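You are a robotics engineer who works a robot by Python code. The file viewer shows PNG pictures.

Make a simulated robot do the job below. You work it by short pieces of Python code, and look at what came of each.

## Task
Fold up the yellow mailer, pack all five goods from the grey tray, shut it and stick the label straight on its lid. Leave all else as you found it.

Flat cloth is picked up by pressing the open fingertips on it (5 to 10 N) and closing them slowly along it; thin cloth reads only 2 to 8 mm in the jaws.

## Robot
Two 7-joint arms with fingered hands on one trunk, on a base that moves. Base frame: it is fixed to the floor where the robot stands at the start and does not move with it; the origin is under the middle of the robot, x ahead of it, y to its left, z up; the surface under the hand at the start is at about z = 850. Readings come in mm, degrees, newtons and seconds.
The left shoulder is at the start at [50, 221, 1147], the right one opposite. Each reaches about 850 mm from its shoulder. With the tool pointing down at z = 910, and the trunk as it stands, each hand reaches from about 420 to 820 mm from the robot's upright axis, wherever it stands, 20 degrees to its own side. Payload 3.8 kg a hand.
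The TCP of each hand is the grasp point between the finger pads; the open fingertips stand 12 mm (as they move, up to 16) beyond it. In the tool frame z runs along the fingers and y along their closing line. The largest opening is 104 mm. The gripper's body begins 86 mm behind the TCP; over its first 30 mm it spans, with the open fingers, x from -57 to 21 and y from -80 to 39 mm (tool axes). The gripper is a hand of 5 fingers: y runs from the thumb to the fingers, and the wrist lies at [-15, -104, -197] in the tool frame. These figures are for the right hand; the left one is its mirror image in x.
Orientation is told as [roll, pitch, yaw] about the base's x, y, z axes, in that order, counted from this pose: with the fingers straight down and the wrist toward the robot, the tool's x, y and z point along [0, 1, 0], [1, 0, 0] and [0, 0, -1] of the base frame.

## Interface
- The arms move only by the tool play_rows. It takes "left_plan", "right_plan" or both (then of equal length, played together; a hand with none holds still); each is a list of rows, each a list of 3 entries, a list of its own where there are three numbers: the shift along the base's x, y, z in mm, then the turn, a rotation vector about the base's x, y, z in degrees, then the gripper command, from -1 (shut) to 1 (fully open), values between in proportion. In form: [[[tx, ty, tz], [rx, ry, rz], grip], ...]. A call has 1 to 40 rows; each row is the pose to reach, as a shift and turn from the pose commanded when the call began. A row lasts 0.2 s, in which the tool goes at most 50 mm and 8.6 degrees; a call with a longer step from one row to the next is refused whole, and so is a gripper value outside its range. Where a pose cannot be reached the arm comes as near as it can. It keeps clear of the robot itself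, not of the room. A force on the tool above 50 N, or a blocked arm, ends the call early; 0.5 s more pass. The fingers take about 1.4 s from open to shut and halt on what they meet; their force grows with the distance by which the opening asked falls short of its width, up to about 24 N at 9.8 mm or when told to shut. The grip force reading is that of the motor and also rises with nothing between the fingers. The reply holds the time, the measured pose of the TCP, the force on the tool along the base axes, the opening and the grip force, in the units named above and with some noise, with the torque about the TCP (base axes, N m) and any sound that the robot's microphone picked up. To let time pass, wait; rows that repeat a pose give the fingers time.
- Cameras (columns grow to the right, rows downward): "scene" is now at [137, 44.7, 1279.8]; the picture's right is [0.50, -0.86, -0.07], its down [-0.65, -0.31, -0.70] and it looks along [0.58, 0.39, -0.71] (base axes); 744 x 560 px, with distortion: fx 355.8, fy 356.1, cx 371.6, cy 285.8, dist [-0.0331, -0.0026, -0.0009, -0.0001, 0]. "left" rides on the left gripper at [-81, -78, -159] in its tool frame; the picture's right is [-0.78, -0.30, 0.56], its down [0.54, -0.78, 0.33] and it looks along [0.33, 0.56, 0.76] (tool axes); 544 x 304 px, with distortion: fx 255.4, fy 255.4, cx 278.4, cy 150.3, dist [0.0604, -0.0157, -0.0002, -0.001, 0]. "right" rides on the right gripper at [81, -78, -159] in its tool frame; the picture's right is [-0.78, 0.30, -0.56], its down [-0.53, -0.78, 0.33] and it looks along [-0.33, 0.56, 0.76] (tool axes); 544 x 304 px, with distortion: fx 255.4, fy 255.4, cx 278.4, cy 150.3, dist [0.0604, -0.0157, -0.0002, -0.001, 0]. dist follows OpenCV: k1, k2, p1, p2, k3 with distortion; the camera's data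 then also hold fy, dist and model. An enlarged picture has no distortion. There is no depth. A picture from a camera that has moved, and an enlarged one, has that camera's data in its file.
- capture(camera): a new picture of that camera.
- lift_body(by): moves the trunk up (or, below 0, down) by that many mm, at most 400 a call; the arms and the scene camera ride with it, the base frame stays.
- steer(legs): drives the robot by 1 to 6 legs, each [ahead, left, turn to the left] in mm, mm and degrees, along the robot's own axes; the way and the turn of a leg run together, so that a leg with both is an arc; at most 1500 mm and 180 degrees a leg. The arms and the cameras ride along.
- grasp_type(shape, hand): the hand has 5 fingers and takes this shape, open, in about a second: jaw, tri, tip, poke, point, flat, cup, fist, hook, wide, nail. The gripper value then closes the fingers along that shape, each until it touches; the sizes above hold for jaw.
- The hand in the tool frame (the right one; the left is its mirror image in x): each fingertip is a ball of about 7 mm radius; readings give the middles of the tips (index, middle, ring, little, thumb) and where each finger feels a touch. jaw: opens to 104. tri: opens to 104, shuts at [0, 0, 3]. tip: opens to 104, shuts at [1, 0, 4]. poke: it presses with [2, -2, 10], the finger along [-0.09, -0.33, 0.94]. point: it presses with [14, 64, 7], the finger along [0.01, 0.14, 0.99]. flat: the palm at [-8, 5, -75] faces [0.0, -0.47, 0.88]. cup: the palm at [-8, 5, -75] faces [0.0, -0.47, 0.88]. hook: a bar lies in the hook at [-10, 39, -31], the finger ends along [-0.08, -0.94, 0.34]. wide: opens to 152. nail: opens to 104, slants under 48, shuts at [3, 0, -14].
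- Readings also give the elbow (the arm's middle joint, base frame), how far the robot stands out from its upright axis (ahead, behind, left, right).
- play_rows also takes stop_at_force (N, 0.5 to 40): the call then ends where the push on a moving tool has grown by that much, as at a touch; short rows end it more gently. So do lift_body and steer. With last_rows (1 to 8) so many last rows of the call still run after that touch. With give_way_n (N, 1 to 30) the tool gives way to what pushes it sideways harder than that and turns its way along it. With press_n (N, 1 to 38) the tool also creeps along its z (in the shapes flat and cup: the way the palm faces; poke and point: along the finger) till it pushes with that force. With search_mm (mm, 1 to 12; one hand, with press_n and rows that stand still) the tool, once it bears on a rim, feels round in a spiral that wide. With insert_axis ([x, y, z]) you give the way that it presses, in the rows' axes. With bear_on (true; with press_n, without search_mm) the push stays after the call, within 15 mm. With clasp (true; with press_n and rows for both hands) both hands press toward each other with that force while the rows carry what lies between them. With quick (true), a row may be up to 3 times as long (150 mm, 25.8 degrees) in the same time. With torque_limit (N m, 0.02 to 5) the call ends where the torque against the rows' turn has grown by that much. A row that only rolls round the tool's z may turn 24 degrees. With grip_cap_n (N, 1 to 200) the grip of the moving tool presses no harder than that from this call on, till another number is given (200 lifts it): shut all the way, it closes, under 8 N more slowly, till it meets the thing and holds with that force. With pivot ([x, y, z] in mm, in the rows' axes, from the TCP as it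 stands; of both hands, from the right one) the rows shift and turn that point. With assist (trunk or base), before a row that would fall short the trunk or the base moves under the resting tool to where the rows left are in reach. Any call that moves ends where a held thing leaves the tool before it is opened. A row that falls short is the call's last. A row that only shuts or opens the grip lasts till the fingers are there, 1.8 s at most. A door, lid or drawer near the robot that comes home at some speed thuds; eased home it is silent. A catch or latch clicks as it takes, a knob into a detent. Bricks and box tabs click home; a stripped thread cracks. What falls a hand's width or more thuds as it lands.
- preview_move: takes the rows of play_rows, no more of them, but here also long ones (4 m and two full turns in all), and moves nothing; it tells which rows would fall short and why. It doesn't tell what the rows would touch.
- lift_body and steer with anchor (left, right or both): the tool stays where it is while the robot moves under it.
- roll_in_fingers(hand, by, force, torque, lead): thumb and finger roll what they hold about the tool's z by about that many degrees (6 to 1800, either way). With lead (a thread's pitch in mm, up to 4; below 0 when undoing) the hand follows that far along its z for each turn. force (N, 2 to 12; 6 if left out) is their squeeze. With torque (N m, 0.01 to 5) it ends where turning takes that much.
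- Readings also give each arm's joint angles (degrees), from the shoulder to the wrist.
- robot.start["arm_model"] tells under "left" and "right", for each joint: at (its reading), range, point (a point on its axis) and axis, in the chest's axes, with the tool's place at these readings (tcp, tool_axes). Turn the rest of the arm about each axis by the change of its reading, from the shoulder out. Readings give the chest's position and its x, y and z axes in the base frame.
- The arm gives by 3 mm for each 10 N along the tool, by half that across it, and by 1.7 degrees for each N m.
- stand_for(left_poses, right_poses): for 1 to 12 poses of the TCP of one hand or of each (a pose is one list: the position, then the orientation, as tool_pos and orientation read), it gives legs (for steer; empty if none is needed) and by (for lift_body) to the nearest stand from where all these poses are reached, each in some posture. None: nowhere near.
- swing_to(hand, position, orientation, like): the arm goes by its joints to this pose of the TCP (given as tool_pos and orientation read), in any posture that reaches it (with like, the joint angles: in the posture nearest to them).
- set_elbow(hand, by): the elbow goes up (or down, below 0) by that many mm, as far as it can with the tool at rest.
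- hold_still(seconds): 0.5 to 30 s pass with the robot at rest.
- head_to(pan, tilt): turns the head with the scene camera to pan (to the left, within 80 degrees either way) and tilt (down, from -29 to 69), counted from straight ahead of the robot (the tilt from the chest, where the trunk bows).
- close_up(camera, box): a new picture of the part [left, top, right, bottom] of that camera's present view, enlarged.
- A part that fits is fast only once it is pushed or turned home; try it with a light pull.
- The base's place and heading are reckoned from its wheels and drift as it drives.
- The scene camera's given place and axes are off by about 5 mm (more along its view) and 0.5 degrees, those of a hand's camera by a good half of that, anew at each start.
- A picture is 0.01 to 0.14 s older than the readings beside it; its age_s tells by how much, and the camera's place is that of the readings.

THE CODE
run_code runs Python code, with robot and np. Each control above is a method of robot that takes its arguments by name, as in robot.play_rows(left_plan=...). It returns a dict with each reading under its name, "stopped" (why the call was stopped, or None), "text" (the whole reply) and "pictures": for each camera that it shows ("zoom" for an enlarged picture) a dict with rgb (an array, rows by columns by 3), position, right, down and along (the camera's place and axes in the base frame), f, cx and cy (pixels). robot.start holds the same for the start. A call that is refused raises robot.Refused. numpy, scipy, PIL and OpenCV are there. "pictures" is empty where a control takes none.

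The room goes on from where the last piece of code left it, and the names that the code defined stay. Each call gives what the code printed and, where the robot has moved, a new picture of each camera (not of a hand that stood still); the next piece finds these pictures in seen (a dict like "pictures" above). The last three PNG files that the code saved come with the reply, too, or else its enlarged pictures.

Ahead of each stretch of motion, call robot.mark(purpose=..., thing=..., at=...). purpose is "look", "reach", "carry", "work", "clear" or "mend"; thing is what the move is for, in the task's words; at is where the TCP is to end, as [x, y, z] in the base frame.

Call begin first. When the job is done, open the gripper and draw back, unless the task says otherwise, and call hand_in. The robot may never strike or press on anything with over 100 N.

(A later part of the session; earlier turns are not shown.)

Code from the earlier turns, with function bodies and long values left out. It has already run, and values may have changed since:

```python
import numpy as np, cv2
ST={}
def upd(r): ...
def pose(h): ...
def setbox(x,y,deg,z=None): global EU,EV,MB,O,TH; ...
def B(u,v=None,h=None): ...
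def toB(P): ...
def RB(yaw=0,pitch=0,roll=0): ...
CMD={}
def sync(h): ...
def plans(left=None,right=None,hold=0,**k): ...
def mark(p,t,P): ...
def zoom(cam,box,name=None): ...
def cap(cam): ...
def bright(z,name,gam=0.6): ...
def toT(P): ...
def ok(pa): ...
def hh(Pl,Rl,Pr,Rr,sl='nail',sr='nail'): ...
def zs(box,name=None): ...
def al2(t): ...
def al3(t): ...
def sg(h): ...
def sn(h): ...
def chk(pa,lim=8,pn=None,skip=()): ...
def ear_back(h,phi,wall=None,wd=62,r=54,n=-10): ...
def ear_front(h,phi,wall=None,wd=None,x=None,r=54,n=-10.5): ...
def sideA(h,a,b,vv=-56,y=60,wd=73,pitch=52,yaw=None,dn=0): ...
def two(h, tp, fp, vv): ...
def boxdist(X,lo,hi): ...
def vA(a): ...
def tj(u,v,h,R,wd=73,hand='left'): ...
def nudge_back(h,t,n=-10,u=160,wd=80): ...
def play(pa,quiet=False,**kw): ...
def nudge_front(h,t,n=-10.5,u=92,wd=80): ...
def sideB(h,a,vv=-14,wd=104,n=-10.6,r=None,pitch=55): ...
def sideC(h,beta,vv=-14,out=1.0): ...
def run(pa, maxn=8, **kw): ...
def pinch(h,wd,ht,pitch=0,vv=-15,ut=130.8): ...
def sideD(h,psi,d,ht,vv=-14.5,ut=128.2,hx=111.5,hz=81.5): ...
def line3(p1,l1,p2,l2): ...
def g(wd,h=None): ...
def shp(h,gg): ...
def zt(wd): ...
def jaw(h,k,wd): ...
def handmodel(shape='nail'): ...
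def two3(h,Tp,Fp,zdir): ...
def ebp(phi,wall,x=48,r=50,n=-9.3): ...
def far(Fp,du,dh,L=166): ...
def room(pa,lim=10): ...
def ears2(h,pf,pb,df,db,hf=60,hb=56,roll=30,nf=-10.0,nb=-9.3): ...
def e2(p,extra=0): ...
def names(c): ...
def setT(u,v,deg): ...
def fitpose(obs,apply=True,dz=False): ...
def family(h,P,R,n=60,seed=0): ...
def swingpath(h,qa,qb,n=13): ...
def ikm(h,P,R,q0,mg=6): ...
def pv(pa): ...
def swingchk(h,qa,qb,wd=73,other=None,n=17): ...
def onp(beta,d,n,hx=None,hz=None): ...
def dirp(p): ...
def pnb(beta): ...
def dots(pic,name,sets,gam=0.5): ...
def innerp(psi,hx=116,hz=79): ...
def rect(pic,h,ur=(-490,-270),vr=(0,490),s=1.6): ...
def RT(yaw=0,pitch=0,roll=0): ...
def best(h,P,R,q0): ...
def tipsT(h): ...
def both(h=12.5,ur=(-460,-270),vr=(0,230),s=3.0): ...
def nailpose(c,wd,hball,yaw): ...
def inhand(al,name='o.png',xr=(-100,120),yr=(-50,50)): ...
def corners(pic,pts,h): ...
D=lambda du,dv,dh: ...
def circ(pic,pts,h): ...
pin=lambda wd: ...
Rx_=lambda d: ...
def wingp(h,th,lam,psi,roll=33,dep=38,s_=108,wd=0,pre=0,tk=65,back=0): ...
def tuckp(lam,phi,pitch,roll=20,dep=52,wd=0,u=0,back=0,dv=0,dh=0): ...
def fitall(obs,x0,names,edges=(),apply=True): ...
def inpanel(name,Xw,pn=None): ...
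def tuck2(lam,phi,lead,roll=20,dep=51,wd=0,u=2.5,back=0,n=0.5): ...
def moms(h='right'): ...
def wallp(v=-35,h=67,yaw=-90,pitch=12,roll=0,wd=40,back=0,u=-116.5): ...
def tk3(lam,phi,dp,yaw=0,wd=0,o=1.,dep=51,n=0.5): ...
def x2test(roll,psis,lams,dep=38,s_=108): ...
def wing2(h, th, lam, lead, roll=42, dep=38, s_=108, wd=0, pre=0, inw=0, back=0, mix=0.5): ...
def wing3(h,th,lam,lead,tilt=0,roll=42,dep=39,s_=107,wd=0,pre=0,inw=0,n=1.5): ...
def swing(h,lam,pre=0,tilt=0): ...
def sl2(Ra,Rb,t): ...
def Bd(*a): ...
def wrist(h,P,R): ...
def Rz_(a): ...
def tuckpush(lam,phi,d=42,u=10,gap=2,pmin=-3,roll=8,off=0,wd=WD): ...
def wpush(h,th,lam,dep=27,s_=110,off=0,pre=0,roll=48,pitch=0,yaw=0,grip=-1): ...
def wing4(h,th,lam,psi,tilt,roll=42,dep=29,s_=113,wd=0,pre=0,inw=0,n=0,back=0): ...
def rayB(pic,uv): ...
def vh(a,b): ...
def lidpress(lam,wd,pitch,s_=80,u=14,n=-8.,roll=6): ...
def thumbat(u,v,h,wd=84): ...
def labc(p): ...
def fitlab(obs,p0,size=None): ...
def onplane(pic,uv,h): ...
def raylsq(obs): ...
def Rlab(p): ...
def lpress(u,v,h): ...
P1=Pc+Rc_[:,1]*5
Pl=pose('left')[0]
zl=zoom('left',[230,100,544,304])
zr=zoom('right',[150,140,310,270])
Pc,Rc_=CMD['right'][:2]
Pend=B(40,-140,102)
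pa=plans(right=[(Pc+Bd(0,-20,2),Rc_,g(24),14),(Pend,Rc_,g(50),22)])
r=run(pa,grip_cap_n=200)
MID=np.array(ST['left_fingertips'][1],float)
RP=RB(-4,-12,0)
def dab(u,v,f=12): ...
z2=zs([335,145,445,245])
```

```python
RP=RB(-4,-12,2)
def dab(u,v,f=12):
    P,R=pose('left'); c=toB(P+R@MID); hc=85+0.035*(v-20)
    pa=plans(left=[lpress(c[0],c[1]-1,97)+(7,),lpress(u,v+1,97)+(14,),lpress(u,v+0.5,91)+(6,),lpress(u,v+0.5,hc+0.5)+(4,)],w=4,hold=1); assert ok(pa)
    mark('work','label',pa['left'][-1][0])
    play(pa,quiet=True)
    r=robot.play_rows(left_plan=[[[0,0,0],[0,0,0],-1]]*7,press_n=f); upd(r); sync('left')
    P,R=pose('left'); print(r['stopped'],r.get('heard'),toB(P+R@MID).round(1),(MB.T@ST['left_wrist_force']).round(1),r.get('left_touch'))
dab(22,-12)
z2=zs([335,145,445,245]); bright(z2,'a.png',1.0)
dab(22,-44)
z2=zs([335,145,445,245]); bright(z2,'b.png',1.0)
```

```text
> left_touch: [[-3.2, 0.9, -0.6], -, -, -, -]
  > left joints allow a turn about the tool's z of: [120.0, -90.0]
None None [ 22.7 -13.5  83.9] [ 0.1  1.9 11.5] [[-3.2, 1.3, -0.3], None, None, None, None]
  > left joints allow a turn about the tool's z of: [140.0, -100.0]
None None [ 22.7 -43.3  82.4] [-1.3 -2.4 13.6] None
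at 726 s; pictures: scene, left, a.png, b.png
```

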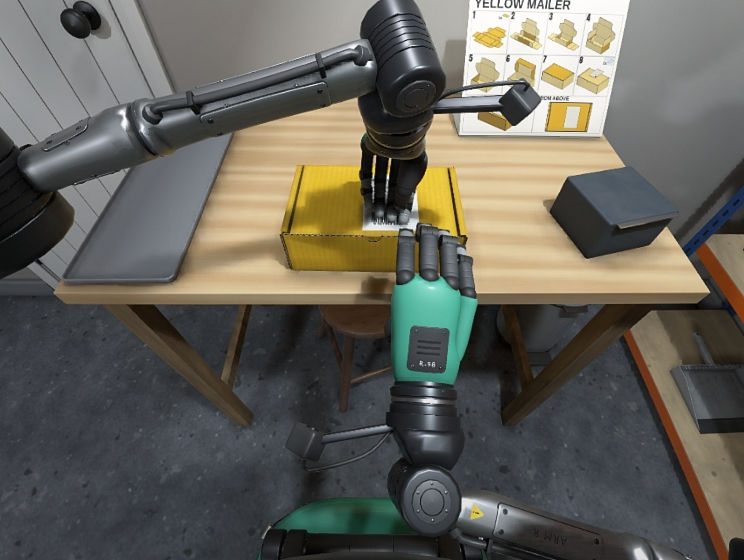

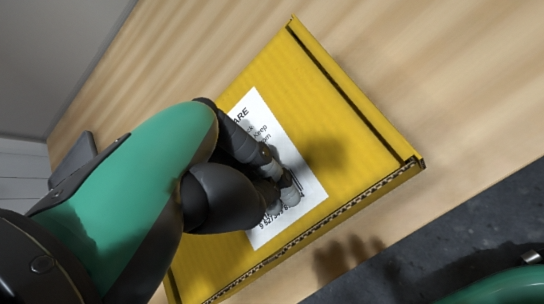

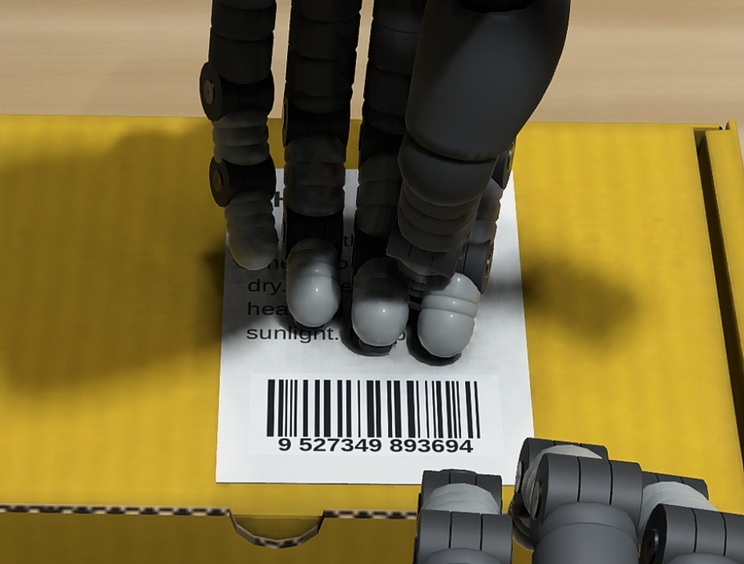

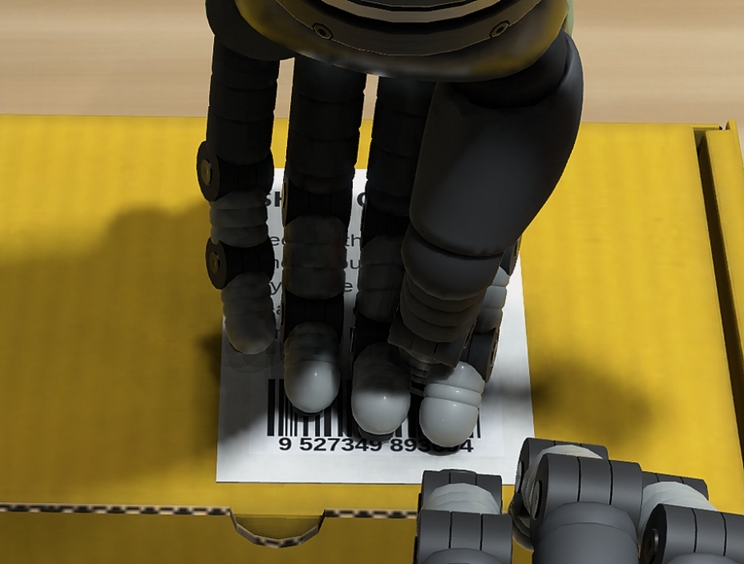

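```python
P,R=pose('left'); Pend_l=B(-150,-20,215); Pc,Rc_=CMD['right'][:2]; Pend_r=B(110,-150,95)
pl_=plans(left=[(P+[0,0,22],RP,-1,10),(B(-20,-35,150),RB(-4,-8,-8),g(40),28),(Pend_l,RB(-4,0,-20),1,35)],hold=3)['left']
pr_=plans(right=[(Pend_r,Rc_,1,14)])['right']; pr_+=[pr_[-1]]*(len(pl_)-len(pr_))
pa={'left':pl_,'right':pr_}; chk({k:v[3:] for k,v in pa.items()}); room(pa); assert ok(pa)
mark('clear','label',Pend_l)
r=run(pa,grip_cap_n=200); print(r['stopped'],r.get('heard'))
z1=zs([265,140,485,290]); bright(z1,'a.png',1.0); z2=zs([345,160,435,240]); bright(z2,'b.png',1.0); zl=zoom('left',[280,100,544,304]); bright(zl,'c.png',0.9)
```

```text
11 rows; near: {} hands (73, 'thb', 'itip', 0)
room {}
  > left_mean force: [-0.07, 0.14, -0.06]
  > right_mean force: [0.0, 0.1, -0.22]
  > left joints allow a turn about the tool's z of: [140.0, -160.0]
  > right joints allow a turn about the tool's z of: [110.0, -30.0]
  resync left 5.9
left uvh [-150.6  -20.3  209.1] ypr [ -3.8  -0.6 -19.8] F [ 0.6 -0.6  0.2] w 103.3 gf 0.0 q [82, 59, -55, 114, 76, -74, 52]
right uvh [ 111.  -149.8   97.7] ypr [-13.2  69.6  13.3] F [ 0.2 -0.5 -0.3] w 98.7 gf 0.0 q [8, 49, -64, 138, -89, -77, 97]
None None
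at 730 s; pictures: scene, right, left, a.png, b.png, c.png
```

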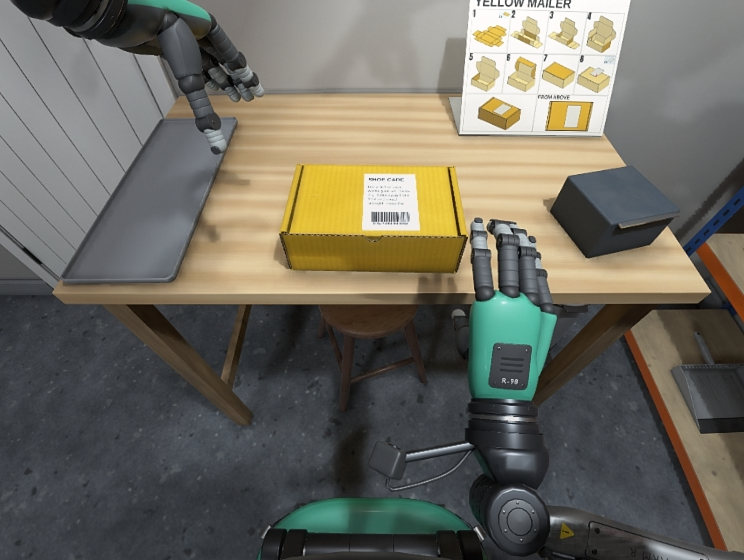

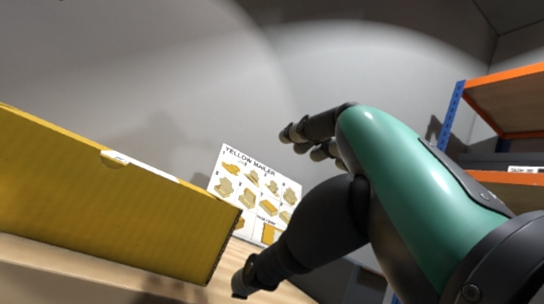

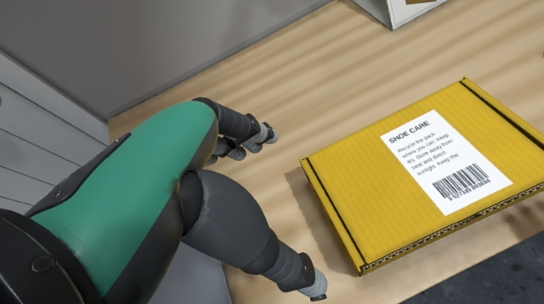

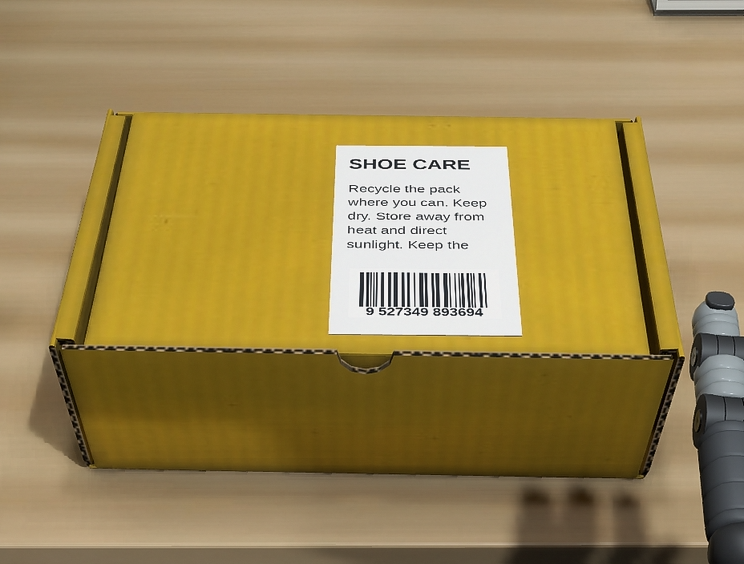

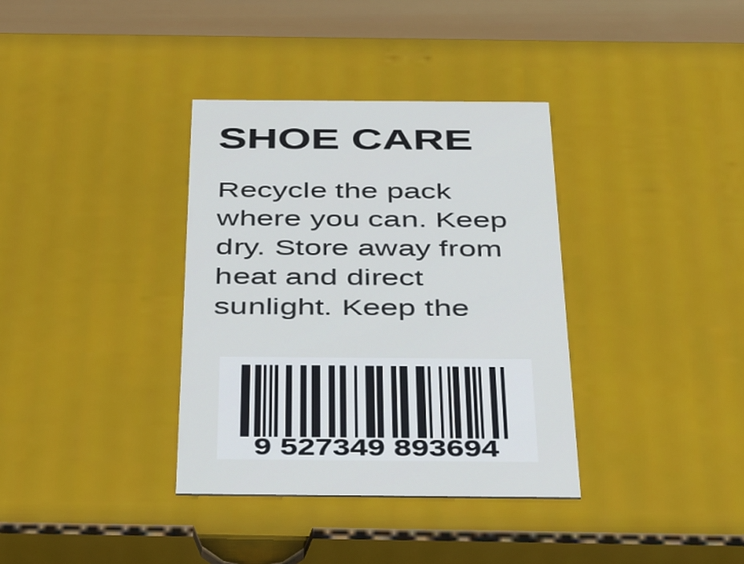

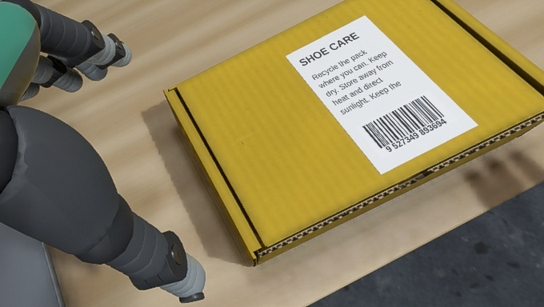

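```python
r=robot.hold_still(seconds=4); upd(r); print(r['stopped'],r.get('heard'))
z3=zs([265,140,485,290]); print('change',np.abs(np.asarray(z3['rgb']).astype(float)-np.asarray(z1['rgb']).astype(float)).mean().round(2))
obs=[(z1,(108,110),(-122,75,81)),(z1,(640,118),(122,75,81)),(z1,(49,347),(-122,-75,81)),(z1,(685,359),(122,-75,81)),(z1,(87,467),(-122,-76,0)),(z1,(645,479),(122,-76,0))]
x=fitall(obs,[],[])
c=[toB(onplane(z2,uv,h)) for uv,h in (((192.5,99.5),79),((548.5,102),79),((580.5,497),76),((176,493.5),76))]
print([k.round(1) for k in c],'centre',np.mean(c,0).round(1))
ang=lambda a,b: np.degrees(np.arctan2(b[1]-a[1],b[0]-a[0]))
print('edges',round(ang(c[0],c[1]),1),round(ang(c[3],c[2]),1),round(ang(c[3],c[0])-90,1),round(ang(c[2],c[1])-90,1),'hinge',round(ang(toB(onplane(z2,(0,33),80)),toB(onplane(z2,(743,43),80))),1))
ps=cap('scene'); print('dispenser corner',toT(onplane(ps,(589,257),0)).round(0),toT(onplane(ps,(551,209),0)).round(0))
bright(z3,'a.png',1.0); zt_=zs([50,100,250,300]); bright(zt_,'b.png',1.0); zr=zoom('right',[0,90,260,300]); bright(zr,'c.png',0.6)
```

```text
None None
change 1.01
pose [  6.5 113.3  -1.1] {} res [-0.3, -0.9, 0.3, -0.8, 0.1, -1.0, -0.1, -1.1, 0.3, 4.2, -0.3, 3.8]
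[array([-16. ,  53.1,  79. ]), array([60.2, 54.1, 79. ]), array([ 61.2, -60.6,  76. ]), array([-14.9, -61.6,  76. ])] centre [22.6 -3.7 77.5]
edges 0.8 0.8 0.5 0.5 hinge 0.2
dispenser corner [338.  75.   0.] [311. 182.   0.]
at 734 s; pictures: scene, a.png, b.png, c.png
```

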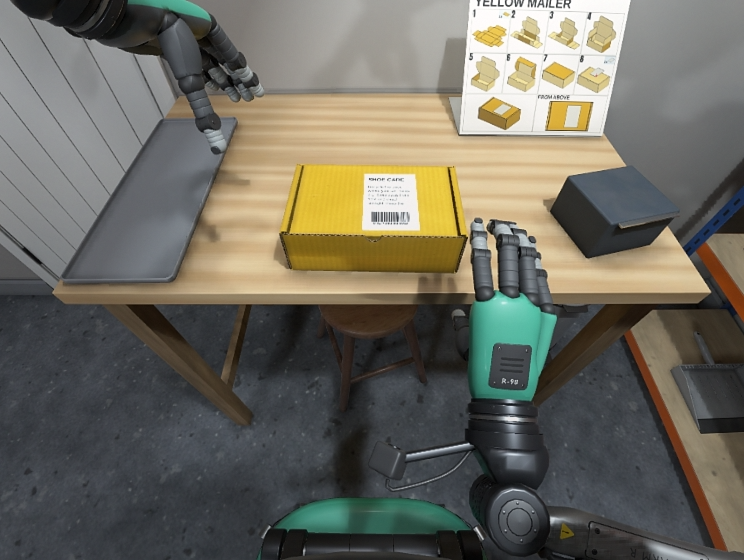

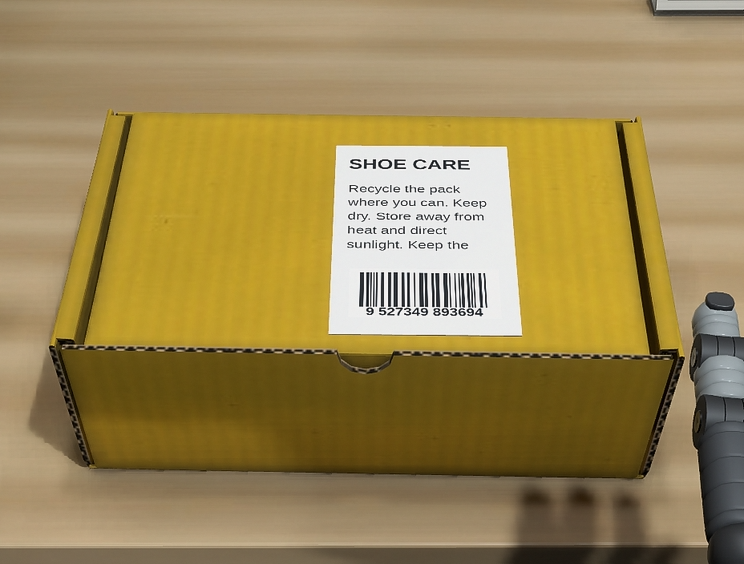

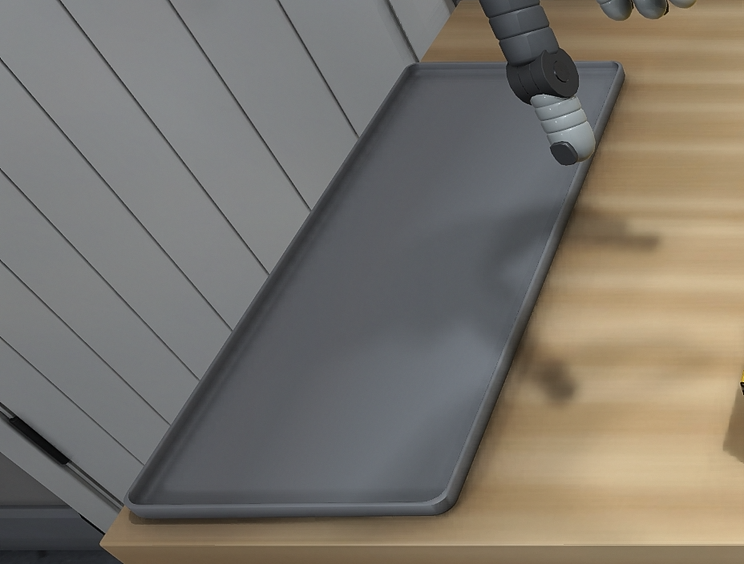

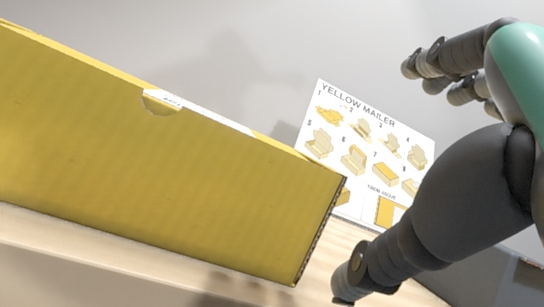

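Request:
hand_in()

```text
Handed in.
```

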